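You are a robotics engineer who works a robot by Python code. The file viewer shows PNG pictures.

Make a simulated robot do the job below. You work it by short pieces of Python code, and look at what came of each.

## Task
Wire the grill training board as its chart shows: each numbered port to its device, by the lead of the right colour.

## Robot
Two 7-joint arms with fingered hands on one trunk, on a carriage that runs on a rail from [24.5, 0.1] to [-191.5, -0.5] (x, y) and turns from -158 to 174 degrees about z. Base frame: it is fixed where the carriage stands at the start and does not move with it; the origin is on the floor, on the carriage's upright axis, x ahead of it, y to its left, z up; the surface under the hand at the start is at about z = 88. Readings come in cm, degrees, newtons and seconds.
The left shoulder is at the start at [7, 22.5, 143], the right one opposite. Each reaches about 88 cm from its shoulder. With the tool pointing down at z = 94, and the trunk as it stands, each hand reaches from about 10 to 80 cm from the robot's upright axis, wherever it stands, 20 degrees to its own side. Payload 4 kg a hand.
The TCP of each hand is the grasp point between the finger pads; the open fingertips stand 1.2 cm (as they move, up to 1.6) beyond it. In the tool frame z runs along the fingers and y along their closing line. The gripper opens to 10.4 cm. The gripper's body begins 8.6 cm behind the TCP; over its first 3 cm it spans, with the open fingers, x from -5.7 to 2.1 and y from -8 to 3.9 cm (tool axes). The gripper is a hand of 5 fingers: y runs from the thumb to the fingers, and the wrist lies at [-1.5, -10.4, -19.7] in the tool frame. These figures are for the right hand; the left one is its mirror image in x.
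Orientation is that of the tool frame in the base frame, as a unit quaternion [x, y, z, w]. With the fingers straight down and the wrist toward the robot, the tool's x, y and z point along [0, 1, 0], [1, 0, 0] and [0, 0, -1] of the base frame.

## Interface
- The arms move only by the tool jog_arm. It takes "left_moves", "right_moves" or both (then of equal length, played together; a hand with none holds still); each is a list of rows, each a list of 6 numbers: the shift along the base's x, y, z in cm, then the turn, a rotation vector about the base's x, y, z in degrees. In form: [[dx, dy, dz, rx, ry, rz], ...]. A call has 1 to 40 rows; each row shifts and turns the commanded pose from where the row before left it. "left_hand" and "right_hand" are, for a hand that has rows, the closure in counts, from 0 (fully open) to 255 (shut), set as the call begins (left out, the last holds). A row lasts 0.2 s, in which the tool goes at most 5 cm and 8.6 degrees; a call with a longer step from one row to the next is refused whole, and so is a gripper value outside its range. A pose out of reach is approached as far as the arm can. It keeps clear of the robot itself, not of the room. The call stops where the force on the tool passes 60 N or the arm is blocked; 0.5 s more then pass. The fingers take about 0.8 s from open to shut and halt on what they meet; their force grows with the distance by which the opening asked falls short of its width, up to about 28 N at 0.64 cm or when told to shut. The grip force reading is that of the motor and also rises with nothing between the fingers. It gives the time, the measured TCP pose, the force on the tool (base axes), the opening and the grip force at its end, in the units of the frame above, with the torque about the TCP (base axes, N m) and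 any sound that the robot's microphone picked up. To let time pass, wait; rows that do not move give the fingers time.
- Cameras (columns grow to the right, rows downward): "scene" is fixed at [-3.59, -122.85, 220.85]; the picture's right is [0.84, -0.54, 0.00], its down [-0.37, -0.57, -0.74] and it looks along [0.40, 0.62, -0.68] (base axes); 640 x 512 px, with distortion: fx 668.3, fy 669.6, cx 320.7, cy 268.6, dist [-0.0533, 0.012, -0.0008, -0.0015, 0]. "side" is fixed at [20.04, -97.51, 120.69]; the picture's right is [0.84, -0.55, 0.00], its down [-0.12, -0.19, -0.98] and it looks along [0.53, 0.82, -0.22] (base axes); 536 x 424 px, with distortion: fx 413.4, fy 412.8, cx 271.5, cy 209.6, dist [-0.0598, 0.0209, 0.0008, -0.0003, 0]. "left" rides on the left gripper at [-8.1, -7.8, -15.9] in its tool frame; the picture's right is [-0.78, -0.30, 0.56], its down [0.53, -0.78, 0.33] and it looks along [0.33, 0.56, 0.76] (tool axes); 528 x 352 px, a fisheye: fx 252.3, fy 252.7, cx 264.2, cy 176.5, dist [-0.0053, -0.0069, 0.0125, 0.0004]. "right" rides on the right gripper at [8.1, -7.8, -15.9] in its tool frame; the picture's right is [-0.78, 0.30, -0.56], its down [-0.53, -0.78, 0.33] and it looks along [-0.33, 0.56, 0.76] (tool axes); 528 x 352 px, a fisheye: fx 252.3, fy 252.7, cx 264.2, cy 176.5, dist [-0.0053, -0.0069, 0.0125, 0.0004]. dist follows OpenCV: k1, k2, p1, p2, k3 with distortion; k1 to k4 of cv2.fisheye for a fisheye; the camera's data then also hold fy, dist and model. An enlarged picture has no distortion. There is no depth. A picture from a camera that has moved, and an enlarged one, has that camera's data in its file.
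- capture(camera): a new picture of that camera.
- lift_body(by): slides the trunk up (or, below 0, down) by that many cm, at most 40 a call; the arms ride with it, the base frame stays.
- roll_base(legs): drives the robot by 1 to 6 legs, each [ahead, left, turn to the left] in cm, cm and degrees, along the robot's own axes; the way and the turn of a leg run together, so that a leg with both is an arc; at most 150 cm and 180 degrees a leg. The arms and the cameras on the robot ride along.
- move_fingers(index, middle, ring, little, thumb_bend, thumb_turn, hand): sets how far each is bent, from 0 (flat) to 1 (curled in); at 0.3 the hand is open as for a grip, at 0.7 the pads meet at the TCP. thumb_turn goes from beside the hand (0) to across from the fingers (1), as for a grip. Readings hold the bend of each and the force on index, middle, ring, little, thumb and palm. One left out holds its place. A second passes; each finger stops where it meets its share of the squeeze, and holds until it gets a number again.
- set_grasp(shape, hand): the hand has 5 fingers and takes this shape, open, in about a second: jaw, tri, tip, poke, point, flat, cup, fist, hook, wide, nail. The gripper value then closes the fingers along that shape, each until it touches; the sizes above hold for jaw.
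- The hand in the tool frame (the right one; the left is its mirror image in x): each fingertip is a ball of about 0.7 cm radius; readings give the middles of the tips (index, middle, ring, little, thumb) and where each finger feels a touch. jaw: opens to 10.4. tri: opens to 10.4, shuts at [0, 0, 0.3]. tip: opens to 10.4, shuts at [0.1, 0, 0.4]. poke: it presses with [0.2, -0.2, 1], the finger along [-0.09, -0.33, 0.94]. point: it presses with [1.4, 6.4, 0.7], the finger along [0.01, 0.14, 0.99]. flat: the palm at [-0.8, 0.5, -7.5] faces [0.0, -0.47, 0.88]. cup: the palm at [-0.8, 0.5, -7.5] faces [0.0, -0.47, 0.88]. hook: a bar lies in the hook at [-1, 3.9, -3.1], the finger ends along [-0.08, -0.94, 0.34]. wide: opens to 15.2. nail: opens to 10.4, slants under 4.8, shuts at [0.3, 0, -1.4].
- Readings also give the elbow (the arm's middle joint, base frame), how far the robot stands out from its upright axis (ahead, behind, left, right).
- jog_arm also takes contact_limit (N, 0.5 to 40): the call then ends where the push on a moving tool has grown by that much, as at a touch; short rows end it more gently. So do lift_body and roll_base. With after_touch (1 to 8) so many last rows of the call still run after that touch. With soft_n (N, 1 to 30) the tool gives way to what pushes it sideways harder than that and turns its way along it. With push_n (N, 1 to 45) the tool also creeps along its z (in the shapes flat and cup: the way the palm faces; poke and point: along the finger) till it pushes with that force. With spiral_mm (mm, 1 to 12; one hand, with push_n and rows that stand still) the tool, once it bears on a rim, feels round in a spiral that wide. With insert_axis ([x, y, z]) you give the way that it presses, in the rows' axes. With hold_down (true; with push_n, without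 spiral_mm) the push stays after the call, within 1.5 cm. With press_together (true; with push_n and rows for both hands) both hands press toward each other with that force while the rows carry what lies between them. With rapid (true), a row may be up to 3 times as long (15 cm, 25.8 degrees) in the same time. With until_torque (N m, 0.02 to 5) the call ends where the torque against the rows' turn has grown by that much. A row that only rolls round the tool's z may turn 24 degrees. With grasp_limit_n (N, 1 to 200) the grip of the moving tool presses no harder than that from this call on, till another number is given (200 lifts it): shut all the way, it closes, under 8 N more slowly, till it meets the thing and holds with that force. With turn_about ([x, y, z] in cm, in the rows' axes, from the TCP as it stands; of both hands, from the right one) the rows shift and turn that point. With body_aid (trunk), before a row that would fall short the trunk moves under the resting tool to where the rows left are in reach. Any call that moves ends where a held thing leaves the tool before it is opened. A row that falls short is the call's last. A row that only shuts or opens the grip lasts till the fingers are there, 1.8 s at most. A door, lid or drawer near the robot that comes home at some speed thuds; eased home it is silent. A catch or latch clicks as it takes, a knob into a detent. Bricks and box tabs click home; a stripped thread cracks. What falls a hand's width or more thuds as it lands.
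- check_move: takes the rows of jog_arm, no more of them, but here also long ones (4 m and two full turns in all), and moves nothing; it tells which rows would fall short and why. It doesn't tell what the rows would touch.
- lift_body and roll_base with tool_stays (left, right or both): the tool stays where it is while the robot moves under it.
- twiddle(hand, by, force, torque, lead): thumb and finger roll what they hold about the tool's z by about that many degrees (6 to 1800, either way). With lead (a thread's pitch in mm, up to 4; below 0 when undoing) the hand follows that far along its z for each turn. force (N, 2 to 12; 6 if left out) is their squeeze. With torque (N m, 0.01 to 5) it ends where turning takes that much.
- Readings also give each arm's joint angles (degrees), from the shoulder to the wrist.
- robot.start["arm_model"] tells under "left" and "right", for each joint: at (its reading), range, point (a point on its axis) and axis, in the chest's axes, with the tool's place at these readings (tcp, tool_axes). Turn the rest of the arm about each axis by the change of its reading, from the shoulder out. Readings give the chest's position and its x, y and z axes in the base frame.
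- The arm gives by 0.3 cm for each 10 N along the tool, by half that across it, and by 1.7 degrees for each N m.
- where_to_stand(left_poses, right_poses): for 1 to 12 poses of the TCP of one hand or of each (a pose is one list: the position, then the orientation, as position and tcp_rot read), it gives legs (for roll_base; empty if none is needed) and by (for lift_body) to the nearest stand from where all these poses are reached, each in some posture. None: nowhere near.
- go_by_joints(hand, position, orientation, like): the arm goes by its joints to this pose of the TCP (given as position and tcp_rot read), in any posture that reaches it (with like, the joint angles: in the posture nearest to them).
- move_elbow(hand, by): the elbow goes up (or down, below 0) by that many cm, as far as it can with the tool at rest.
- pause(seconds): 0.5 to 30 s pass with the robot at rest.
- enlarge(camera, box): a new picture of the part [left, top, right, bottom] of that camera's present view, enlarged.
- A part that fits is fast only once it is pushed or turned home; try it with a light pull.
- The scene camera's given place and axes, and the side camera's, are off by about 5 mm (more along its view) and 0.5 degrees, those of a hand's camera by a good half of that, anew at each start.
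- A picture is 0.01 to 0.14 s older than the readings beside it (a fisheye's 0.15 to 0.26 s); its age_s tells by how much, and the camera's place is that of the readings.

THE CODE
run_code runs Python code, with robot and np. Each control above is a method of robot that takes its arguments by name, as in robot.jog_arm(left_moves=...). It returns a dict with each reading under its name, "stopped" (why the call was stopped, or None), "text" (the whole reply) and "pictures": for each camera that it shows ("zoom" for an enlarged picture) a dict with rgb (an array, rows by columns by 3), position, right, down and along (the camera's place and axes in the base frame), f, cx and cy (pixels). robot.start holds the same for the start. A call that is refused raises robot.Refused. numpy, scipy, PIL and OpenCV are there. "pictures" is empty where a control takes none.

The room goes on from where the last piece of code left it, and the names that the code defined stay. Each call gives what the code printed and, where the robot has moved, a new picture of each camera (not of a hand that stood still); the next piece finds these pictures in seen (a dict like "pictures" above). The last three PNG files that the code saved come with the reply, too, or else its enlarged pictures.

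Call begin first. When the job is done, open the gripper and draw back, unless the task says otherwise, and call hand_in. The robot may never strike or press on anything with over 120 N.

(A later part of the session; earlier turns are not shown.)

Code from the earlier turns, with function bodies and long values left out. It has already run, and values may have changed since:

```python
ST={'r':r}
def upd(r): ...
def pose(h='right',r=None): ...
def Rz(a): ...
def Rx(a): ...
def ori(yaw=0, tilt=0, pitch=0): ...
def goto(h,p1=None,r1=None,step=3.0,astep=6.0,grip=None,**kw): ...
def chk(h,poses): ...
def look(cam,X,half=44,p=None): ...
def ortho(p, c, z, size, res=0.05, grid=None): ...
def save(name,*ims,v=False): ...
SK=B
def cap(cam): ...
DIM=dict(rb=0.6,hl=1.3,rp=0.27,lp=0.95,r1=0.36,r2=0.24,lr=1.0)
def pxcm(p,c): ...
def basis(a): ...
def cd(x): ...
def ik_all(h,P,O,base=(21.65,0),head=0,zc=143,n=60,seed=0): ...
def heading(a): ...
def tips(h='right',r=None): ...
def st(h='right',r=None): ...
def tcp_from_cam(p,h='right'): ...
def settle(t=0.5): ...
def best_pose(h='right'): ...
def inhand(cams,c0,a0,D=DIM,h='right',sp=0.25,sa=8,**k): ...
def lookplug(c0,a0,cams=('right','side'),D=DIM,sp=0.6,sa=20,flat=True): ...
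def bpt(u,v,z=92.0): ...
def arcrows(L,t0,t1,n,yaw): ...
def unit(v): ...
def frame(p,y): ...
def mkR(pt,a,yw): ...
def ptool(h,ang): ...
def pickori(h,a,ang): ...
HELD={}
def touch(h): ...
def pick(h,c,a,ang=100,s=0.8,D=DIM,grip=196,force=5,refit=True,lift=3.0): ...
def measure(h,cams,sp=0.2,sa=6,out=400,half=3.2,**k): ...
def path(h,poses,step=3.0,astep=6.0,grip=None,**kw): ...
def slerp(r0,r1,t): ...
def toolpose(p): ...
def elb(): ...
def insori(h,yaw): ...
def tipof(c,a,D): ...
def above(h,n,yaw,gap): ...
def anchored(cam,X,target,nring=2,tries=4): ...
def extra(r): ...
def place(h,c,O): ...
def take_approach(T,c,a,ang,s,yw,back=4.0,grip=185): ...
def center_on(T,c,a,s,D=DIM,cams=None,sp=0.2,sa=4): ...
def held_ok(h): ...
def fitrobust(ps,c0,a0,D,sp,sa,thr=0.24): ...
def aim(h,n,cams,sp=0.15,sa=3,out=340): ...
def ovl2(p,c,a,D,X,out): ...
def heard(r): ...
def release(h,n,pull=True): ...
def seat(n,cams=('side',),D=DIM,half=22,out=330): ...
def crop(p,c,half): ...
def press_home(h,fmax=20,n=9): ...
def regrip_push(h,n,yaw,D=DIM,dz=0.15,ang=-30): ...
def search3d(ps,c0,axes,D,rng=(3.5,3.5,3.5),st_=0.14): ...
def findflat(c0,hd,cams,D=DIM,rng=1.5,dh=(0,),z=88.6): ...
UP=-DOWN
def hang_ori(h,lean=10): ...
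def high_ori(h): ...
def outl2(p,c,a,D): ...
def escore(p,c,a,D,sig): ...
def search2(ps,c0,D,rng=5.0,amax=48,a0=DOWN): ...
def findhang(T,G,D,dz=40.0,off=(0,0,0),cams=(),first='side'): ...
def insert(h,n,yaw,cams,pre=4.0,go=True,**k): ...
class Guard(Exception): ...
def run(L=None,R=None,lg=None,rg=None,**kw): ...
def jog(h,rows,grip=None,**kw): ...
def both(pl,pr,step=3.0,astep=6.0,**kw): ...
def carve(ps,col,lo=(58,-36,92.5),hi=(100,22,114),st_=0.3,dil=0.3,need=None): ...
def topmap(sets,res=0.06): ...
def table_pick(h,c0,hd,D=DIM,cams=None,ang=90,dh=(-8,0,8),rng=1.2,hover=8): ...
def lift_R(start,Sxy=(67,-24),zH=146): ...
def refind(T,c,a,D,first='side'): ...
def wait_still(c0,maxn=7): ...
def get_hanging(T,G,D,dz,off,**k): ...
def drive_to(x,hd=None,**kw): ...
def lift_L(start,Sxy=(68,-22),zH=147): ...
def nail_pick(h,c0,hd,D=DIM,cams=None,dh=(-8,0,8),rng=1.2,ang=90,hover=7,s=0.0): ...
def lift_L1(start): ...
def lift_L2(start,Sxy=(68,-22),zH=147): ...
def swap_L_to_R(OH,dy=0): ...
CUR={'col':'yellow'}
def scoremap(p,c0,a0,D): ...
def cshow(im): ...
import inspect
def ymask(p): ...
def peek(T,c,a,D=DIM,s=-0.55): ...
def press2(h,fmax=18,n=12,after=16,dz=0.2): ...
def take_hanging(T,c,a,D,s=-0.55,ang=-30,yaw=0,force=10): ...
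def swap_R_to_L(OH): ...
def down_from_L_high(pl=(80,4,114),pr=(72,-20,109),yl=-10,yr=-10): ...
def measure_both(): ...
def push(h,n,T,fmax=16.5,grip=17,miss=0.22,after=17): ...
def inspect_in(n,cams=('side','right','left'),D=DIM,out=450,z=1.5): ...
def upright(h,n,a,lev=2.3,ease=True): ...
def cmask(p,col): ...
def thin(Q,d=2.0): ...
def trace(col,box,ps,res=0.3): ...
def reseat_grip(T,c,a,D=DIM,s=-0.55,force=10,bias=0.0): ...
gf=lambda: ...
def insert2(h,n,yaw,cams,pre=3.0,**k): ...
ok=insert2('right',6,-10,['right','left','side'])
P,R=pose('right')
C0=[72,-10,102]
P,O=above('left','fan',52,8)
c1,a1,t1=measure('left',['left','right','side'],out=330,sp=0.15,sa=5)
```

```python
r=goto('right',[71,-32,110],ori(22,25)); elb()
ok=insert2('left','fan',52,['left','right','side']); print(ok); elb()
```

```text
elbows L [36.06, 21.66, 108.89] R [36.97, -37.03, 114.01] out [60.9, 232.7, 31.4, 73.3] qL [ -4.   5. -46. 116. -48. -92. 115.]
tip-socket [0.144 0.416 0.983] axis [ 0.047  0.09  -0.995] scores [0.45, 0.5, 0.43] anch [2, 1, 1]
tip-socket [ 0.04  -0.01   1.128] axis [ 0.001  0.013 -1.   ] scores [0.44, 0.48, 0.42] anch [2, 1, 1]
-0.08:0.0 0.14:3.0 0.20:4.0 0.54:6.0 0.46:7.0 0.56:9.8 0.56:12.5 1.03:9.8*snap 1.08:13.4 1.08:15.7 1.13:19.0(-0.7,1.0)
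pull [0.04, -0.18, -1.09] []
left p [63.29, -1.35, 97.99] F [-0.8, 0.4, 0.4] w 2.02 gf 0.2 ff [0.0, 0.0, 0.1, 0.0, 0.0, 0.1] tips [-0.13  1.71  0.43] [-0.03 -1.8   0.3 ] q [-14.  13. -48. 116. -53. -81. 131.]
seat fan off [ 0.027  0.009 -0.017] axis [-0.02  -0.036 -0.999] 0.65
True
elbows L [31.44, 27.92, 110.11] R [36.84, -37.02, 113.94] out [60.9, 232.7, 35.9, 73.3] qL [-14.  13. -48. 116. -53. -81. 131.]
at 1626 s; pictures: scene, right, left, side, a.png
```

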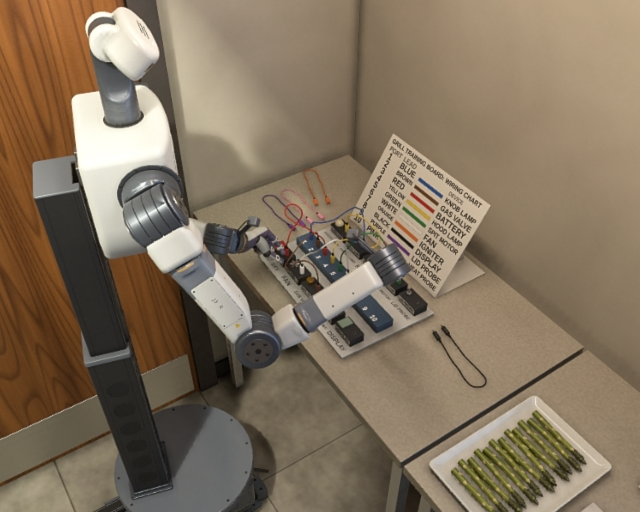

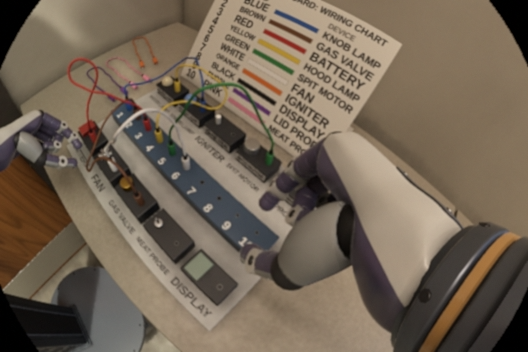

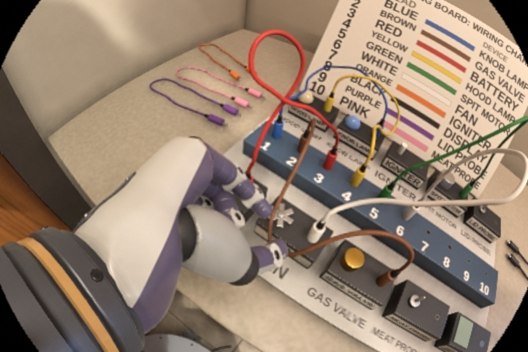

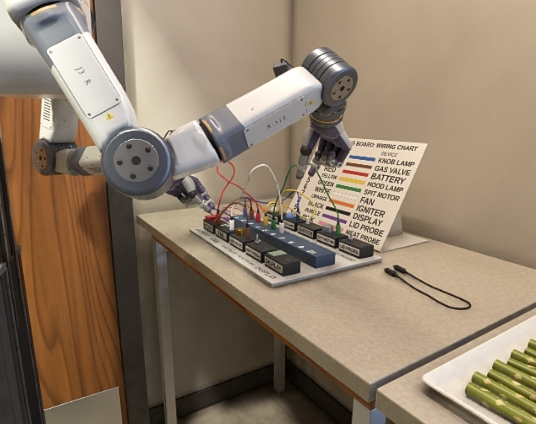

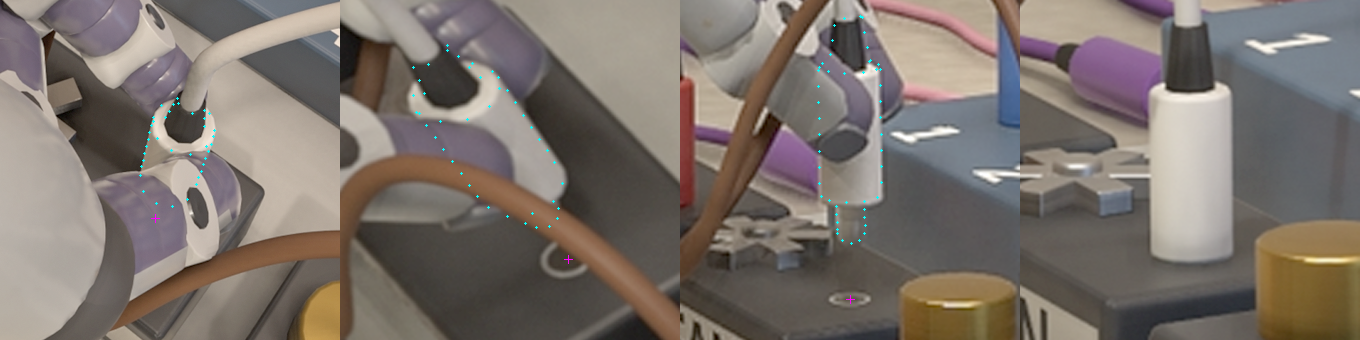

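```python
P,R=pose('left')
r=goto('left',P+[-2,1,8],R,step=1.5,contact_limit=3); r=goto('left',P+[0,2,19],slerp(R,ori(20,-20),0.6),step=2.5); elb()
r=goto('left',[76,14,117],ori(0,-5),step=2.5,grip=170); elb()
r=goto('left',[86,20,107],ori(-12,0),step=2.5); r=settle(); elb()
CUR['col']='orange'
im=ortho(look('left',[91,24,88.5],90),[90,24],88.5,(22,24),res=0.04,grid=2); save('a.png',im)
save('b.png',np.hstack(sum([seat(k_,('side',),out=200) for k_ in (2,'gas',3,'battery',6,'fan')],[])))
```

```text
goto residual [-0.48 -0.42 -3.33] 6.8
elbows L [39.0, 26.63, 109.66] R [36.87, -36.47, 113.62] out [60.9, 232.7, 37.4, 73.3] qL [  -1.   14.  -49.  144.  -38. -108.   95.]
goto residual [-6.97 -8.52 -2.36] 26.6
elbows L [39.68, 25.09, 109.19] R [36.9, -36.85, 113.68] out [60.9, 232.7, 34.8, 73.3] qL [  -0.   11.  -20.  144.  -16. -102.   59.]
elbows L [48.01, 28.94, 111.84] R [36.83, -36.52, 113.74] out [60.9, 232.7, 41.6, 73.3] qL [ 12.  20.   8. 106.  20. -83.   0.]
seat 2 off [ 0.038  0.082 -0.035] axis [-0.004 -0.037 -0.999] 0.54
seat gas off [-0.021  0.022  0.051] axis [-0.006 -0.038 -0.999] 0.5
seat 3 off [-0.006  0.032 -0.069] axis [-0.01  -0.064 -0.998] 0.65
seat battery off [ 0.02  -0.002 -0.02 ] axis [-0.018 -0.014 -1.   ] 0.48
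seat 6 off [ 0.002 -0.015 -0.02 ] axis [-0.012 -0.009 -1.   ] 0.51
seat fan off [ 0.018 -0.01  -0.012] axis [-0.019 -0.034 -0.999] 0.65
at 1652 s; pictures: scene, left, side, a.png, b.png
```

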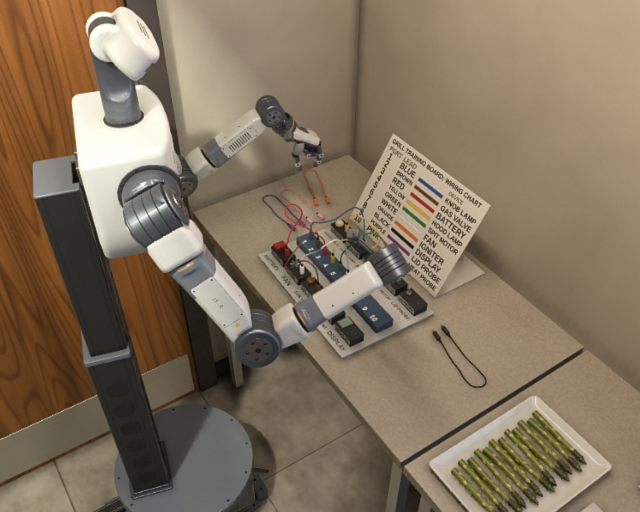

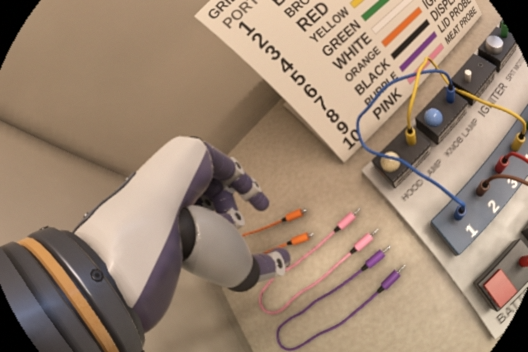

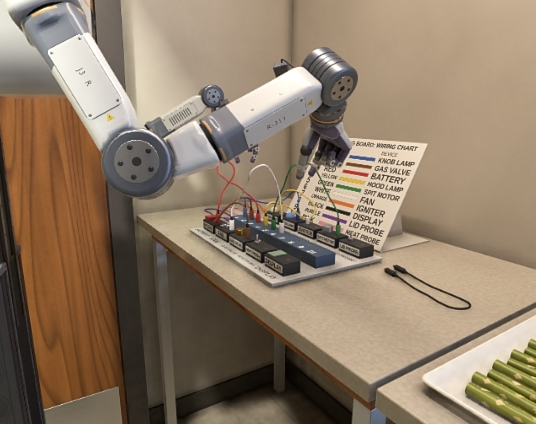

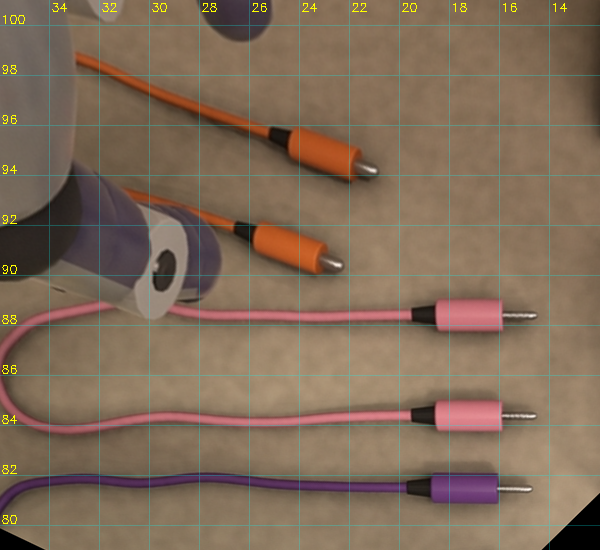

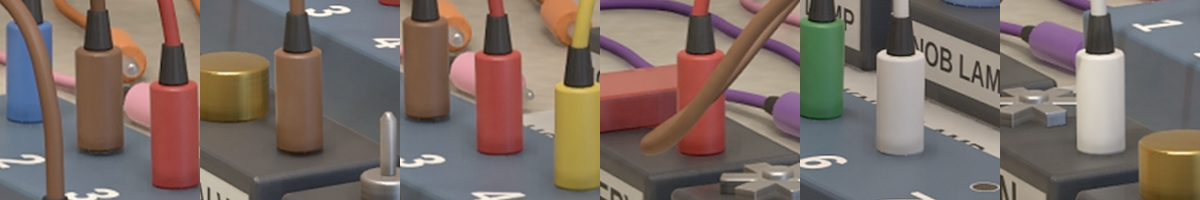

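```python
DIMS=dict(DIM,lp=1.35,rp=0.15)
src=inspect.getsource(nail_pick).replace("grip=198","grip=gr").replace("s=0.0):","s=0.0,gr=202):").replace("    r=jog(h,[[0]*6]*5,grip=255,grasp_limit_n=5,push_n=3)","    if pose(h)[0][2]>87.7: print('stands high'); r=jog(h,[[0,0,1,0,0,0]]*3); save('a.png',*t); return False\n    r=jog(h,[[0]*6]*5,grip=255,grasp_limit_n=5,push_n=3)")
exec(src); NAILSRC=src
O=pickori('left',Rz(-107).apply([1,0,0]),90); print(chk('left',[([92,27,95.6],O),([91,24.3,87.3],O)])['text'][:200])
r=upd(robot.move_elbow(hand='left',by=-4)); elb()
ok=nail_pick('left',np.array([91.05,24.3]),-107,DIM); print(ok); elb()
```

```text
every row is in reach
left fingertips at the last pose, as now bent (base frame): [[93.3, 23.4, 87.0], [90.9, 25.1, 92.1], [91.1, 26.7, 92.9], [91.3, 27.8, 93.6], [88.6, 24.8, 87.1]]
elbows L [47.96, 25.69, 111.29] R [36.83, -36.52, 113.74] out [60.9, 232.7, 41.4, 73.3] qL [ 14.  14.  13. 106.  16. -85.  -6.]
plug [90.881 24.152 88.6  ] heading -110.3 score 0.56
tips [-0.35  1.79 -1.41] [-0.2  -1.86 -1.54] 2.19
refit [90.99  24.138 88.6  ] 0.56 [ 0.099 -0.267 -2.314]
STOPPED: stopped in row 6 (left hand): the force on the tool changed by as much as was asked; the commanded pose now li
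left p [91.01, 24.39, 87.55] F [2.0, 0.2, 0.1] w 2.19 gf 0.1 ff [0.0, 0.0, 0.1, 0.0, 0.1, 0.1] tips [-0.35  1.79 -1.41] [-0.2  -1.86 -1.54] q [ 17.  17.  12.  63.  31. -51. -32.]
left p [91.04, 24.38, 87.54] F [-0.04, 0.0, 2.61] w 2.2 gf 0.0 ff [0.1, 0.0, 0.1, 0.1, 0.1, 0.1] tips [-0.35  1.79 -1.41] [-0.2  -1.86 -1.54] q [ 17.  17.  12.  63.  31. -51. -32.]
left p [90.99, 24.45, 87.34] F [-0.01, 0.58, 2.41] w 0.69 gf 5.1 ff [5.7, 0.0, 0.1, 0.0, 5.6, 0.1] tips [-0.39  0.88 -1.44] [-0.32 -1.3  -1.5 ] q [ 17.  17.  12.  63.  31. -50. -32.]
[[-0.33, 0.35, -1.24], None, None, None, [-0.29, -0.85, -1.41]]
left p [91.12, 24.36, 90.49] F [0.07, 0.38, 0.12] w 0.63 gf 4.5 ff [4.8, 0.0, 0.1, 0.1, 4.6, 0.0] tips [-0.39  0.88 -1.44] [-0.32 -1.3  -1.5 ] q [ 16.  18.  12.  69.  30. -56. -28.]
[[-0.38, 0.42, -1.11], None, None, None, [-0.28, -0.84, -1.31]]
plug [90.595 24.354 91.592] [-0.369 -0.929 -0.034] score 0.53 [0.52] in tool [-0.21  -0.475 -1.15 ] [-0.999 -0.026  0.038] angle -87.8
True
elbows L [49.61, 27.44, 112.36] R [36.83, -36.52, 113.74] out [63.9, 232.7, 48.4, 73.3] qL [ 16.  18.  12.  69.  30. -56. -28.]
at 1671 s; pictures: scene, left, side, a.png
```

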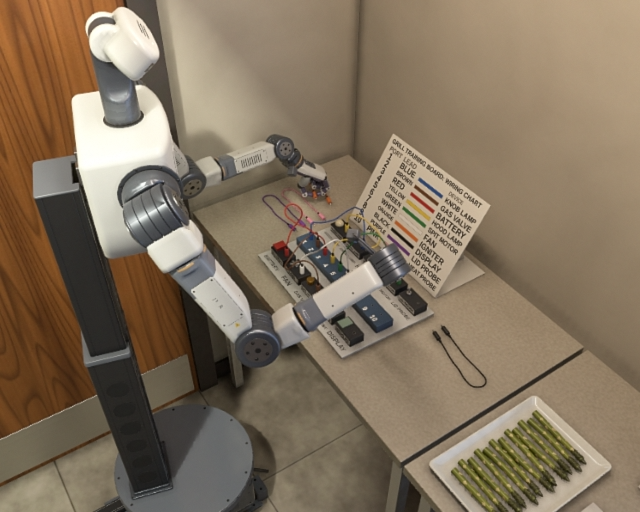

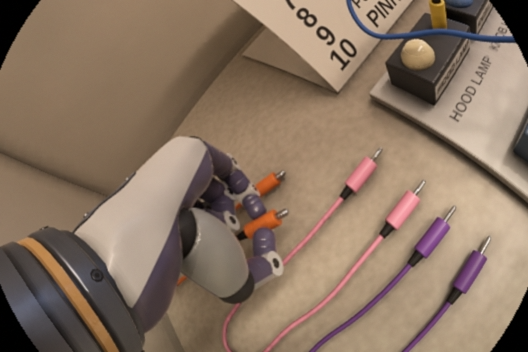

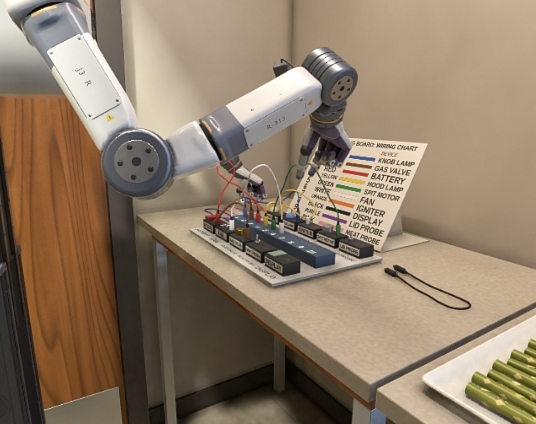

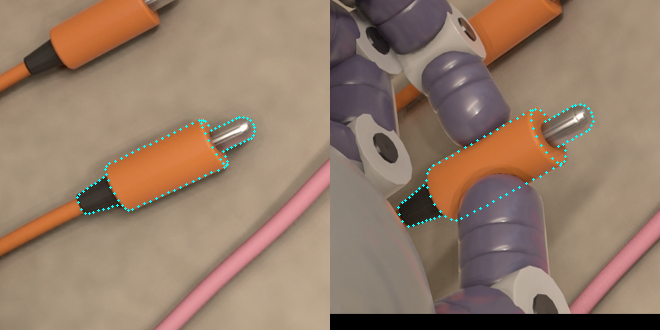

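```python
W=[([90,22.5,101],ori(12,-28)),([89,21.5,111],ori(40,-58)),([90,21.5,121],ori(58,-78))]
tx=chk('left',W)['text']; print(tx[:200])
if 'every row' in tx:
    for P_,O_ in W:
        r=path('left',[(P_,O_)],step=2.0,astep=5); elb()
        if r['left_elbow'][1]>29: r=upd(robot.move_elbow(hand='left',by=-4)); elb()
    r=settle(); st('left'); print(touch('left'))
    c1,a1,t=measure('left',['left'],out=330,sp=0.12,sa=6); save('a.png',*t)
    ct,at,D=HELD['left']; O1=mkR(at,Rz(55).apply(Rx(10).apply(UP)),Rz(55).apply([1,0,0]))
    print(chk('left',[([90,21,135],O1),([84,19,155],O1)])['text'][:200])
```

```text
every row is in reach
left fingertips at the last pose, as now bent (base frame): [[89.3, 22.9, 121.6], [84.9, 24.3, 121.4], [83.9, 24.6, 119.9], [83.2, 25.0, 118.8], [88.0, 21.2, 121.6]]
elbows L [46.95, 26.0, 111.06] R [36.92, -36.5, 113.83] out [62.6, 232.7, 48.4, 73.3] qL [ 11.  13.  22.  90.  29. -66.  12.]
elbows L [39.34, 27.19, 109.75] R [36.92, -36.5, 113.83] out [60.9, 232.7, 45.8, 73.3] qL [ -2.  12.  20. 110.  24. -48.  58.]
elbows L [39.45, 24.72, 109.34] R [36.92, -36.5, 113.83] out [60.9, 232.7, 44.2, 73.3] qL [ -0.   8.  15. 119.  -5. -42.  95.]
left p [90.21, 21.36, 121.17] F [-0.34, 0.31, 0.06] w 0.63 gf 5.0 ff [4.4, 0.1, 0.0, 0.0, 4.3, 0.1] tips [-0.39  0.88 -1.44] [-0.32 -1.3  -1.5 ] q [ -0.   8.  15. 119.  -5. -42.  95.]
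[[-0.15, 0.34, -1.06], None, None, None, [-0.34, -0.87, -1.27]]
plug [ 88.96   21.68  121.494] [ 0.16  -0.137  0.978] score 0.54 [0.52] in tool [-0.172 -0.445 -1.235] [-0.999 -0.033 -0.006] angle -90.3
every row is in reach
left fingertips at the last pose, as now bent (base frame): [[83.3, 20.5, 155.6], [78.9, 22.1, 155.2], [77.9, 22.3, 153.7], [77.3, 22.7, 152.6], [81.9, 18.8, 155.6]]
at 1688 s; pictures: scene, left, side, a.png
```

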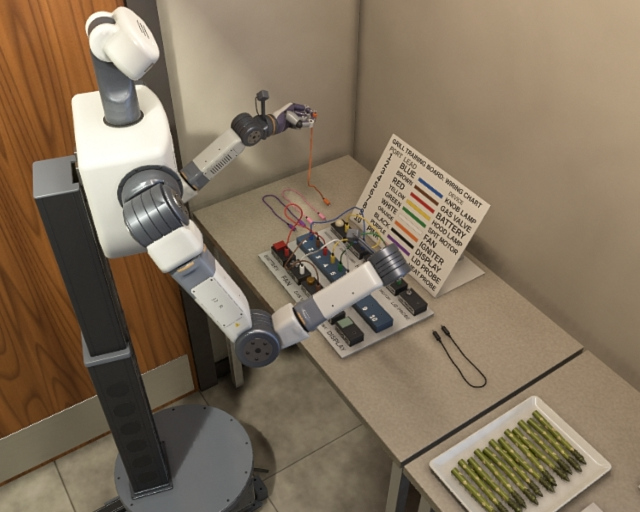

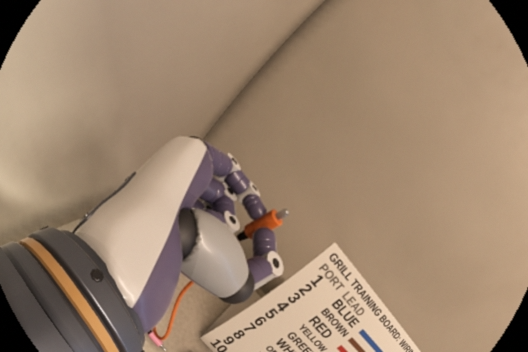

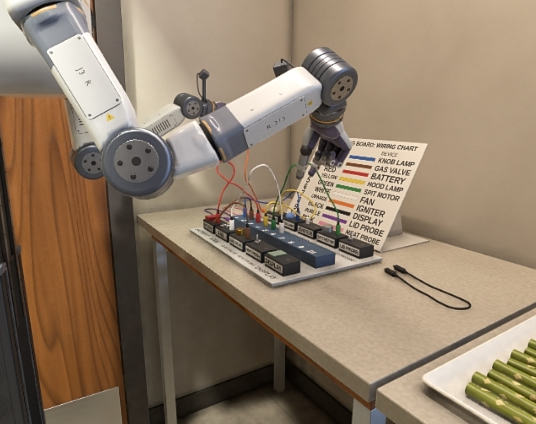

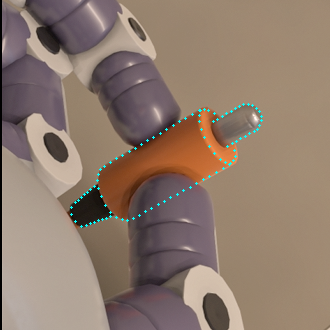

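```python
r=path('left',[([90,21,135],O1),([84,19,155],O1)],step=2.0,astep=5); elb()
r=goto('right',[78,-44,113],ori(0,30),grip=180)
drive_to(9.5); elb()
OH=hang_ori('left',12)
W=[([66,-6,155],slerp(O1,OH,0.5)),([65,-24,154],OH),([66,-31,150],OH)]
tx=chk('left',W)['text']; print(tx[:200])
if 'every row' in tx:
    r=path('left',W,step=1.2,astep=4); elb(); st('left'); r=upd(robot.move_elbow(hand='right',by=-8)); r=settle(3)
    ok=get_hanging('right','left',DIM,39.3,(0,1.5,0)); print(ok); elb()
```

```text
elbows L [64.77, 28.46, 126.36] R [36.58, -36.5, 113.79] out [60.9, 232.7, 44.9, 73.3] qL [  53.   26.    6.  135.   10. -109.   98.]
base [9.52, -0.11, -14.9] None L [69.49, 18.92, 154.95] R [63.83, -43.73, 112.89] [51.05, 28.34, 126.13]
elbows L [51.05, 28.34, 126.13] R [26.86, -40.07, 118.04] out [69.0, 218.9, 44.9, 69.7] qL [  53.   26.    6.  135.   10. -109.   98.]
every row is in reach
left fingertips at the last pose, as now bent (base frame): [[66.9, -29.7, 150.8], [65.6, -25.2, 150.5], [65.2, -24.2, 149.0], [65.2, -23.4, 148.0], [64.7, -29.6, 150.7]]
elbows L [54.41, 14.2, 133.72] R [27.08, -40.15, 117.5] out [69.0, 218.9, 31.5, 69.7] qL [ 72.   6. -50.  97.  26. -62. 119.]
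left p [65.85, -31.07, 149.97] F [0.2, 0.8, 0.0] w 0.62 gf 5.2 ff [4.2, 0.0, 0.0, 0.0, 4.2, 0.0] tips [-0.39  0.88 -1.44] [-0.32 -1.3  -1.5 ] q [ 72.   6. -50.  97.  26. -62. 119.]
still [0]
search [ 65.88  -28.443 110.568] [-0.007  0.018 -1.   ] 0.53 rel [  0.02    2.607 -39.422]
hang [ 65.897 -28.45  110.563] [-0.009  0.022 -1.   ] [0.57, 0.54]
err tool [ 0.042 -0.129  0.047] outward 0.06 score 0.55 tips [0.   2.07 0.39] [ 0.   -2.25  0.26]
err tool [-0.193 -0.067 -0.017] outward -0.17 score 0.51 tips [0.16 1.63 0.44] [ 0.02 -1.8   0.3 ]
err tool [-0.112  0.065 -0.053] outward -0.12 score 0.43 tips [0.16 1.63 0.44] [ 0.02 -1.8   0.3 ]
err tool [ 0.024 -0.075 -0.036] outward 0.00 score 0.51 tips [0.16 1.63 0.44] [ 0.02 -1.8   0.3 ]
other hand gf 4.9
right p [65.81, -29.01, 111.43] F [0.14, -0.06, -0.17] w 1.03 gf 9.5 ff [8.8, 0.1, 0.0, 0.0, 8.7, 0.0] tips [0.2  1.09 0.33] [-0.04 -1.16  0.32] q [ 30.  14.  -7.  88.  47. -80.   7.]
[[0.09, 0.6, 0.3], None, None, None, [0.15, -0.63, 0.32]]
True
elbows L [54.41, 14.2, 133.72] R [26.42, -35.46, 115.01] out [67.4, 218.9, 31.5, 69.7] qL [ 72.   6. -50.  97.  26. -62. 120.]
at 1743 s; pictures: scene, right, left, side, a.png
```

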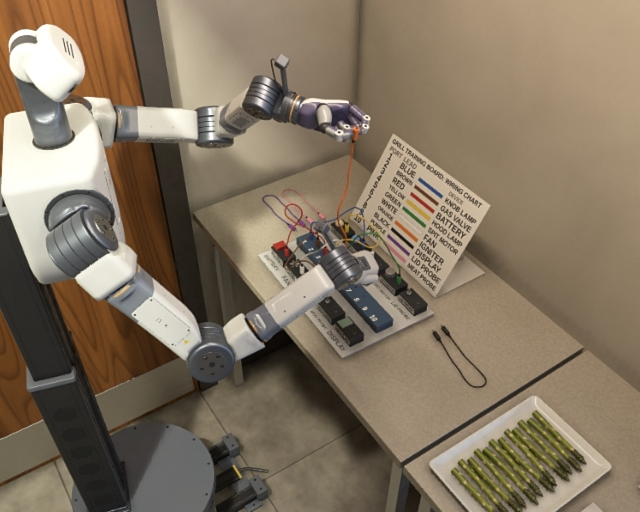

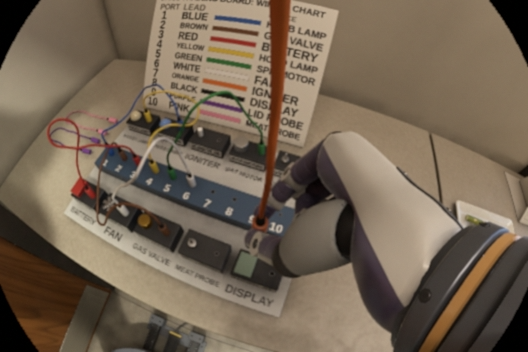

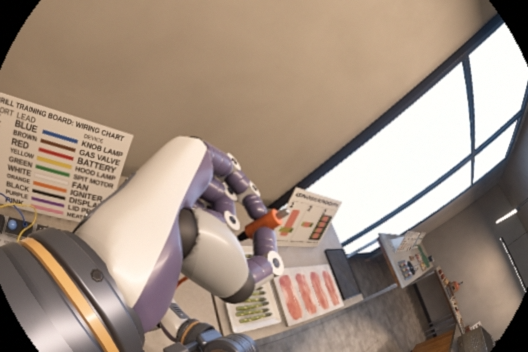

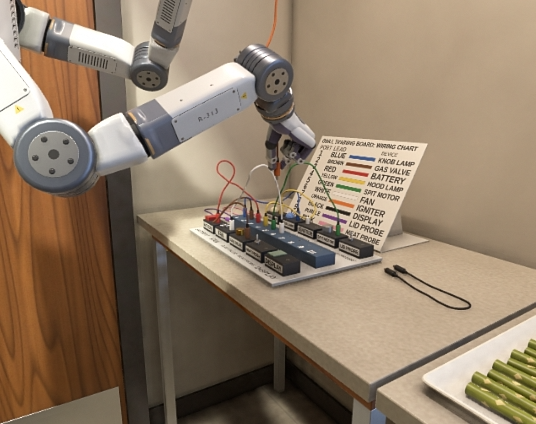

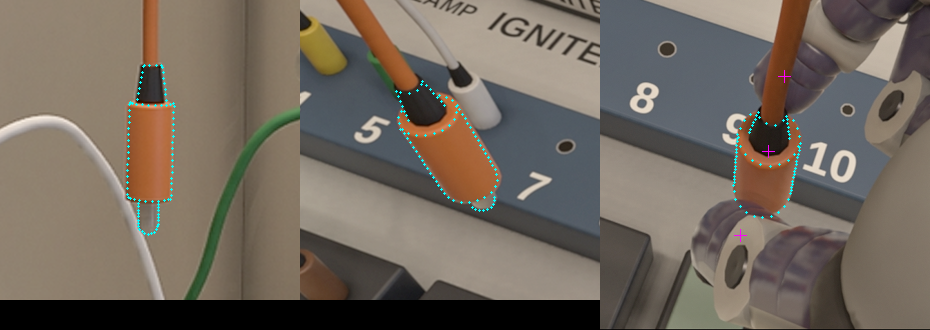

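```python
def stage_L_to_R(OH,dy=-7,dz=3):
    OR=high_ori('right'); O0=pose('right')[1]
    r=jog('left',[[0,0,-1,0,0,0]]*2)
    for pl,pr,f in [([66,-18+dy,141+dz],[68,-27+dy,113+dz],0.25),([67,-12+dy,135+dz],[69,-30+dy,119+dz],0.5),([67,-11+dy,126+dz],[71,-30+dy,133+dz],1),([66,-18+dy,121+dz],[71,-25+dy,143+dz],1)]:
        r=both((pl,OH),(pr,slerp(O0,OR,f)),step=2.0,astep=5); gf(); print(touch('right')[0],touch('right')[4])
    elb(); st('right'); r=settle()
stage_L_to_R(OH)
c1,a1,t=measure('right',['right'],out=400,sp=0.12,sa=8); save('a.png',*t)
```

```text
gf L 5.3 R 10.2
[0.11, 0.61, 0.27] [0.07, -0.62, 0.3]
gf L 4.9 R 9.8
[0.14, 0.53, 0.29] [0.07, -0.67, 0.24]
gf L 4.7 R 10.3
[0.07, 0.77, 0.35] [0.11, -0.55, 0.35]
gf L 4.7 R 10.0
[0.09, 0.66, 0.35] [0.1, -0.6, 0.25]
elbows L [45.33, 23.21, 117.91] R [36.59, -43.87, 133.54] out [69.4, 218.9, 38.8, 69.7] qL [ 39.  18. -52. 101.   8. -37. 118.]
right p [71.12, -32.08, 145.86] F [-0.7, -0.2, -0.2] w 0.96 gf 10.0 ff [8.7, 0.0, 0.0, 0.1, 8.8, 0.0] tips [0.11 1.07 0.36] [ 0.14 -1.13  0.33] q [ 70.  24. -17.  83.  77. -89. -87.]
plug [ 71.811 -32.114 145.534] [ 1.    -0.015  0.001] score 0.40 [0.38] in tool [-0.243 -0.078  0.82 ] [-0.597 -0.036  0.802] angle -36.7
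at 1755 s; pictures: scene, right, left, side, a.png
```

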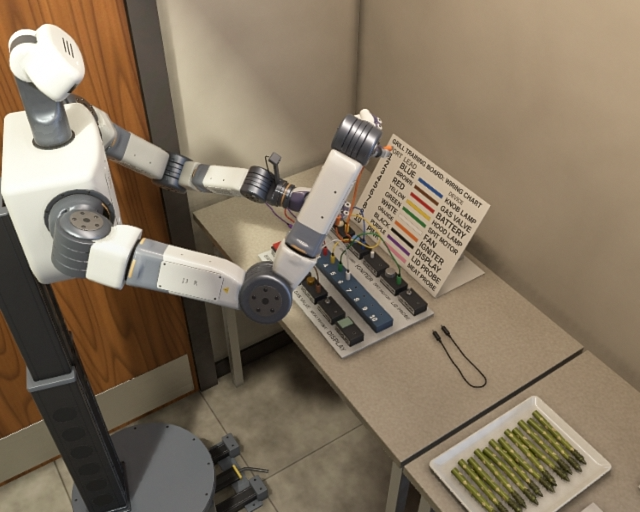

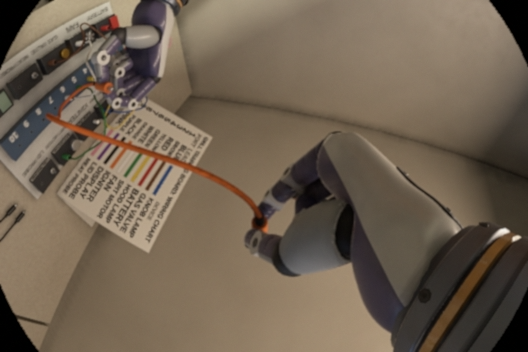

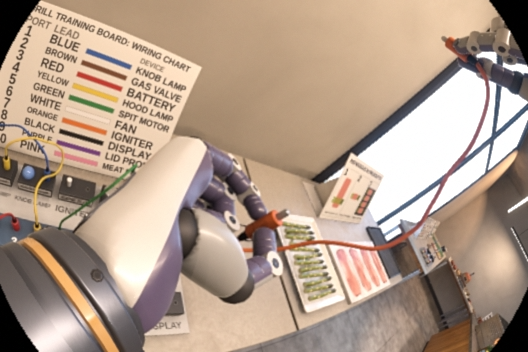

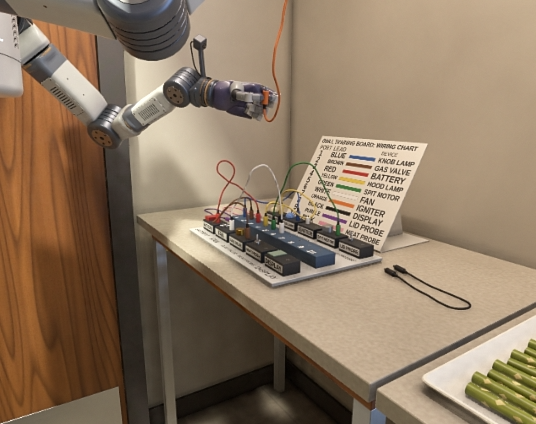

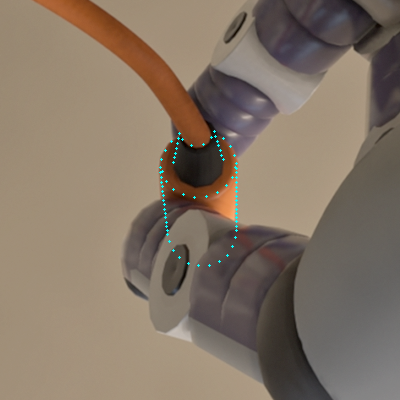

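```python
def drop_L(OH,dy=-7,dz=3):
    r=goto('left',[65,-21+dy,115+dz],OH,step=1.5)
    r=jog('left',[[0]*6]*4,grip=150); HELD.pop('left',None); gf()
    r=goto('left',[65,-14+dy,117+dz],OH); r=upd(robot.set_grasp(shape='tip',hand='left'))
    r=path('left',[([65,-14+dy,110+dz],ori(0,-30))],grip=180); elb(); r=settle(3); gf()
drop_L(OH)
def get_hanging2(T,G,D,dz,off,ang=-30,bias=None):
    wait_still(pose(G)[0]+[0,0,-dz]+np.array(off,float))
    c,a,ok,t=findhang(T,G,D,dz=dz,off=off)
    if not ok: settle(3); c,a,ok,t=findhang(T,G,D,dz=dz,off=off)
    ST['hang']=(c,a)
    if ok: ok,t2=take_hanging(T,c,a,D,ang=ang,bias=(0.08 if T=='left' else 0.0) if bias is None else bias); t=t+t2
    save('a.png',*t); return ok
def take_hanging(T,c,a,D,s=-0.55,ang=-30,yaw=0,force=10,bias=0.0):
    P,O,u=take_approach(T,c,a,ang,s,Rz(yaw).apply([1,0,0]))
    r=goto(T,P-3.5*u,O,step=2,grip=185); p,R=best_pose(T); d=P-p
    r=jog(T,[list(d/5)+[0,0,0]]*5); r=settle(1.5)
    c2,a2,e,im=peek(T,c,a,D,s); t=[im]
    if np.linalg.norm(e)>1.0: print('far off'); return False,t
    r=jog(T,[list((e+bias*u)*0.8)+[0,0,0]]); c=c2
    for k in range(3):
        im=reseat_grip(T,c,a,D,s,force,bias); r=settle(); c3,a3,e3,im3=peek(T,c,a,D,s); t=[im,im3]
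        f=ST['r'][T+'_finger forces']; tt=touch(T); ft=np.array(ST['r'][T+'_fingertips'])
        if held_ok(T) and min(f[0],f[4])>0.7*force and abs(e3@u)<0.22: return True,t
    return False,t
ok=get_hanging2('left','right',DIM,36,(-6,0,0),ang=-32); print(ok); elb(); gf()
```

```text
gf L 0.0 R 9.8
elbows L [50.52, 21.71, 124.06] R [36.43, -43.91, 133.72] out [69.4, 218.9, 37.9, 69.7] qL [ 54.  18. -69.  99.  20. -73.  98.]
gf L 0.0 R 10.1
still [0]
search [ 64.709 -32.07  110.896] [-0.184  0.519 -0.835] 0.62 rel [ -6.361   0.02  -35.054]
hang [ 64.708 -32.079 110.901] [-0.187  0.517 -0.835] [0.54, 0.71]
err tool [0.167 0.156 0.081] outward -0.10 score 0.14 tips [0.08 2.25 0.38] [-0.04 -2.29  0.27]
err tool [ 0.085  0.1   -0.011] outward -0.08 score 0.18 tips [-0.03  1.56  0.43] [ 0.08 -1.84  0.31]
other hand gf 10.0
left p [65.01, -32.19, 111.8] F [-0.02, -0.13, 0.1] w 0.01 gf 10.2 ff [0.0, 0.0, 0.0, 0.0, 0.1, 0.0] tips [-0.22  0.44  0.54] [ 0.06 -0.75  0.36] q [ 76. -20. -85.  40.  47. -83.  84.]
None
err tool [-0.06  -0.456  0.069] outward 0.08 score 0.23 tips [-0.17  0.28  0.48] [ 0.21 -0.85  0.4 ]
err tool [-0.044  0.954 -0.172] outward -0.04 score 0.29 tips [-0.03  1.73  0.33] [-0.06 -1.83  0.28]
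err tool [-0.914 -0.758  0.114] outward 0.85 score 0.22 tips [-0.03  1.73  0.33] [-0.06 -1.83  0.28]
err tool [-0.772 -0.756  0.162] outward 0.72 score 0.20 tips [-0.03  1.73  0.33] [-0.06 -1.83  0.28]
err tool [-0.705 -0.599  0.152] outward 0.63 score 0.19 tips [-0.03  1.73  0.33] [-0.06 -1.83  0.28]
err tool [-0.746 -0.721  0.162] outward 0.69 score 0.20 tips [-0.03  1.73  0.33] [-0.06 -1.83  0.28]
other hand gf 10.2
left p [65.82, -32.09, 111.81] F [-0.27, -0.22, -0.02] w 0.0 gf 9.5 ff [0.0, 0.1, 0.0, 0.0, 0.0, 0.0] tips [-0.3   0.11  0.27] [ 0.2  -0.69  0.39] q [ 77. -21. -87.  38.  49. -81.  83.]
None
err tool [-0.057 -0.889  0.147] outward 0.13 score 0.30 tips [-0.3   0.11  0.27] [ 0.2  -0.69  0.39]
err tool [ 0.01  -1.154  0.19 ] outward 0.08 score 0.18 tips [0.   1.55 0.44] [ 0.07 -1.81  0.28]
err tool [-0.057  0.943 -0.196] outward -0.04 score 0.30 tips [0.   1.55 0.44] [ 0.07 -1.81  0.28]
err tool [ 0.138 -0.17   0.023] outward -0.09 score 0.16 tips [0.   1.55 0.44] [ 0.07 -1.81  0.28]
other hand gf 9.9
left p [65.72, -32.29, 111.62] F [0.05, 0.02, 0.22] w 0.0 gf 10.4 ff [0.0, 0.0, 0.0, 0.0, 0.1, 0.0] tips [-0.57  0.42  0.44] [ 0.02 -0.37  0.14] q [ 79. -21. -92.  38.  55. -80.  84.]
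None
err tool [-0.029 -0.895  0.102] outward 0.08 score 0.29 tips [-0.57  0.42  0.44] [ 0.04 -0.41  0.36]
False
elbows L [47.97, -1.59, 137.19] R [36.31, -43.81, 133.94] out [69.4, 218.9, 29.6, 69.7] qL [ 79. -21. -92.  38.  55. -80.  84.]
gf L 10.0 R 10.1
at 1811 s; pictures: scene, left, side, a.png
```

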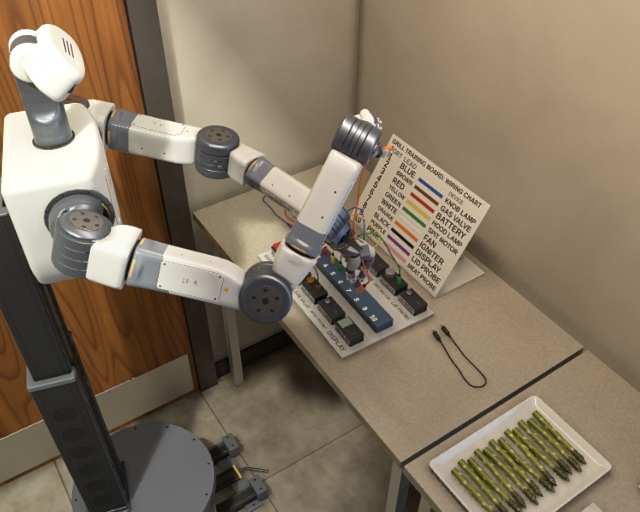

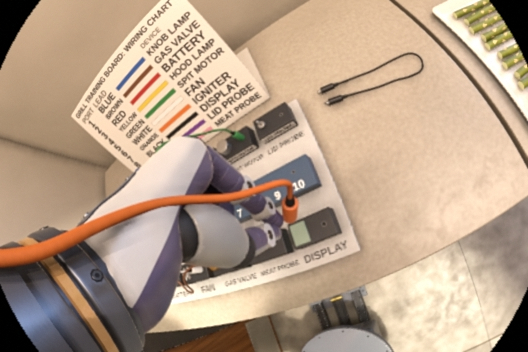

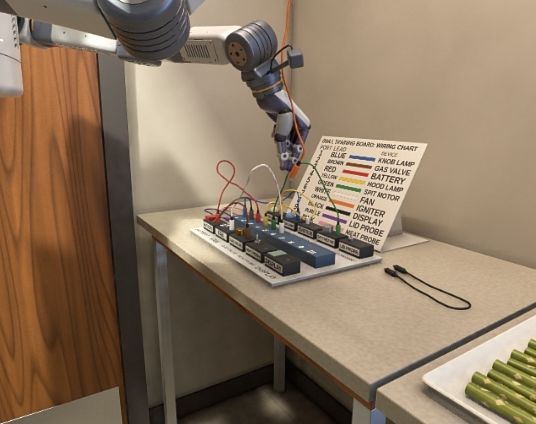

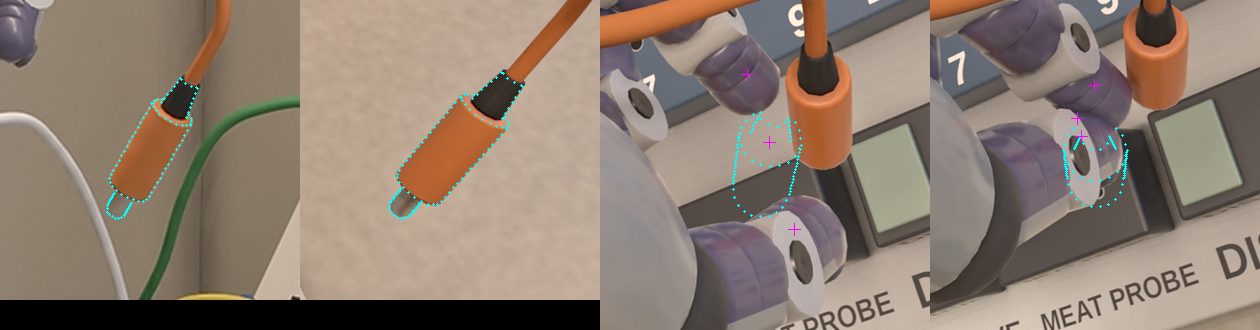

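```python
HELD.pop('left',None)
r=jog('left',[[0]*6]*3,grip=180); P,R=pose('left')
r=path('left',[(P+[0,6,2],R),([64,-20,114],ori(0,-30))],step=1.5); r=upd(robot.move_elbow(hand='left',by=-10)); elb()
wait_still(np.array([64.7,-32,111]))
c,a,ok,t=findhang('left','right',DIM,dz=35,off=(-6.3,0,0)); save('a.png',*t)
PR,RR=pose('right')
for bx in (9.5,23.9):
  for S in ([71,-32],[71,-18],[68,-5],[66,10]):
    for rot,yw in ((0,90),(-30,60),(-45,45),(-60,30),(45,-25),(30,-40),(60,-10)):
        Pn=np.r_[S,PR[2]+3]; cn=Pn+Rz(rot).apply(c-PR); an=Rz(rot).apply(a)
        P,O,u=take_approach('left',cn,an,-32,-0.55,Rz(yw).apply([1,0,0]))
        d1,s1=ik_all('left',P,O,base=(bx,0),head=-15,n=8); d2,s2=ik_all('right',Pn,Rz(rot)*RR,base=(bx,0),head=-15,n=8)
        s1=[x for x in s1 if x[2][1]<30 and x[2][2]<135]
        if s1 and s2 and min(s1[0][0],s2[0][0])>12: print(bx,S,rot,yw,'L margin %.0f'%s1[0][0],np.round(s1[0][1]),np.round(s1[0][2]),'R margin %.0f'%s2[0][0])
```

```text
elbows L [50.56, 22.43, 123.82] R [36.63, -43.84, 133.7] out [69.4, 218.9, 38.7, 69.7] qL [ 53.  19. -68. 103.  20. -76.  98.]
still [0]
search [ 65.13  -31.985 110.763] [-0.195  0.515 -0.835] 0.61 rel [ -5.91    0.065 -35.167]
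hang [ 65.128 -31.995 110.773] [-0.198  0.519 -0.831] [0.55, 0.7]
9.5 [71, -18] 45 -25 L margin 31 [  68.    8.  -64.   56. -102.   76. -131.] [ 54.  14. 131.] R margin 17
9.5 [71, -18] 30 -40 L margin 23 [  69.    4.  -61.   48. -100.   82. -149.] [ 53.  12. 132.] R margin 32
9.5 [68, -5] 45 -25 L margin 34 [  58.   29.  -57.   84. -103.   81. -127.] [ 52.  28. 128.] R margin 33
9.5 [68, -5] 30 -40 L margin 27 [  58.   26.  -53.   79. -100.   88. -144.] [ 52.  26. 127.] R margin 37
9.5 [68, -5] 60 -10 L margin 40 [  60.   32.  -62.   88. -106.   75. -109.] [ 52.  29. 129.] R margin 17
23.9 [71, -32] 30 -40 L margin 13 [  69.  -10.  -71.   56. -103.   74. -127.] [ 65.   4. 131.] R margin 18
23.9 [71, -18] 45 -25 L margin 39 [  62.   16.  -70.   92. -109.   75. -103.] [ 67.  20. 128.] R margin 27
23.9 [71, -18] 30 -40 L margin 34 [  60.   14.  -65.   88. -106.   81. -121.] [ 66.  18. 127.] R margin 13
23.9 [71, -18] 60 -10 L margin 41 [  66.   18.  -77.   96. -114.   70.  -82.] [ 68.  21. 130.] R margin 14
at 1822 s; pictures: scene, left, side, a.png
```

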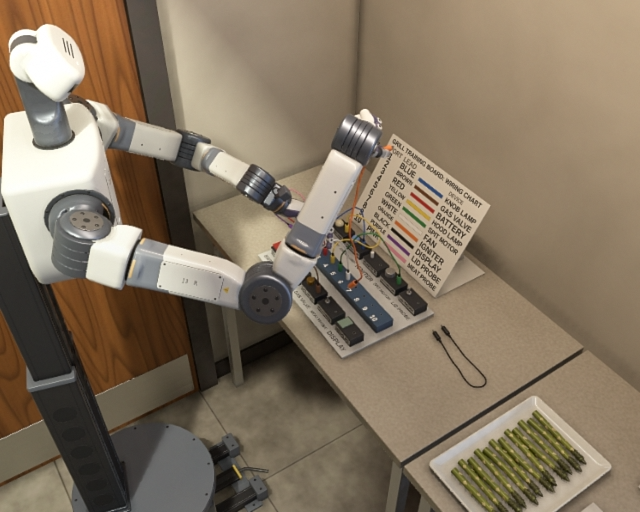

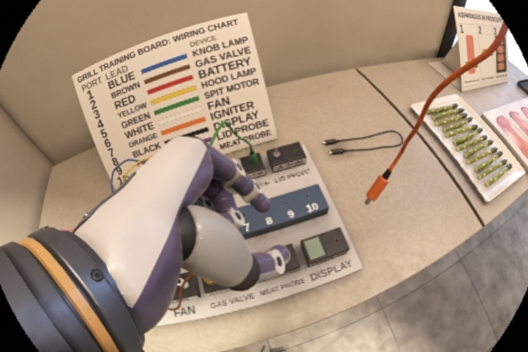

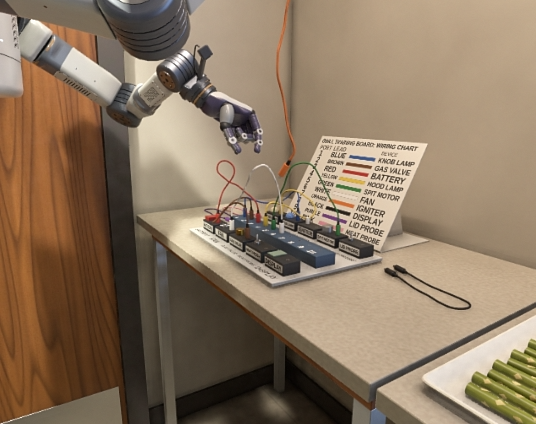

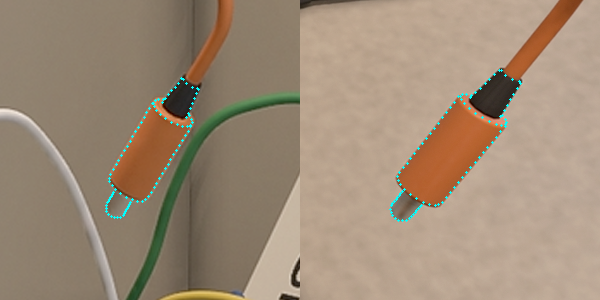

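```python
def okmove(h,poses):
    tx=chk(h,poses)['text']; return 'ok' if 'every row' in tx else tx.split('(')[1][:70] if '(' in tx else tx[:70]
for S in ([71,-32],[71,-22],[68,-10]):
    for rot,yw in ((0,80),(-25,60),(-45,40),(-60,25),(-80,10),(45,-25),(25,-40)):
        Pn=np.r_[S,PR[2]+4]; cn=Pn+Rz(rot).apply(c-PR); an=Rz(rot).apply(a)
        P,O,u=take_approach('left',cn,an,-34,-0.55,Rz(yw).apply([1,0,0]))
        print(S,rot,yw,'R:',okmove('right',[(Pn,Rz(rot)*RR)]),'| L:',okmove('left',[(P,O)]))
```

```text
[71, -32] 0 80 R: ok | L: row 1: the arm can't take that pose from this posture; short by 4.9 cm
[71, -32] -25 60 R: ok | L: row 1: the arm would meet the robot's body; short by 2.3 cm and 15.0 d
[71, -32] -45 40 R: ok | L: ok
[71, -32] -60 25 R: ok | L: ok
[71, -32] -80 10 R: ok | L: ok
[71, -32] 45 -25 R: ok | L: row 1: the arm would meet the robot's body; short by 1.5 cm and 3.0 de
[71, -32] 25 -40 R: ok | L: row 1: the arm is stretched; short by 1.6 cm and 6.0 degrees; no clear
[71, -22] 0 80 R: ok | L: row 1: joint 2, 6 at its end 
[71, -22] -25 60 R: ok | L: ok
[71, -22] -45 40 R: ok | L: ok
[71, -22] -60 25 R: ok | L: ok
[71, -22] -80 10 R: ok | L: ok
[71, -22] 45 -25 R: ok | L: ok
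[71, -22] 25 -40 R: ok | L: ok
[68, -10] 0 80 R: ok | L: ok
[68, -10] -25 60 R: ok | L: ok
[68, -10] -45 40 R: ok | L: ok
[68, -10] -60 25 R: ok | L: ok
[68, -10] -80 10 R: ok | L: ok
[68, -10] 45 -25 R: ok | L: ok
[68, -10] 25 -40 R: ok | L: ok
at 1822 s; pictures: scene, side
```

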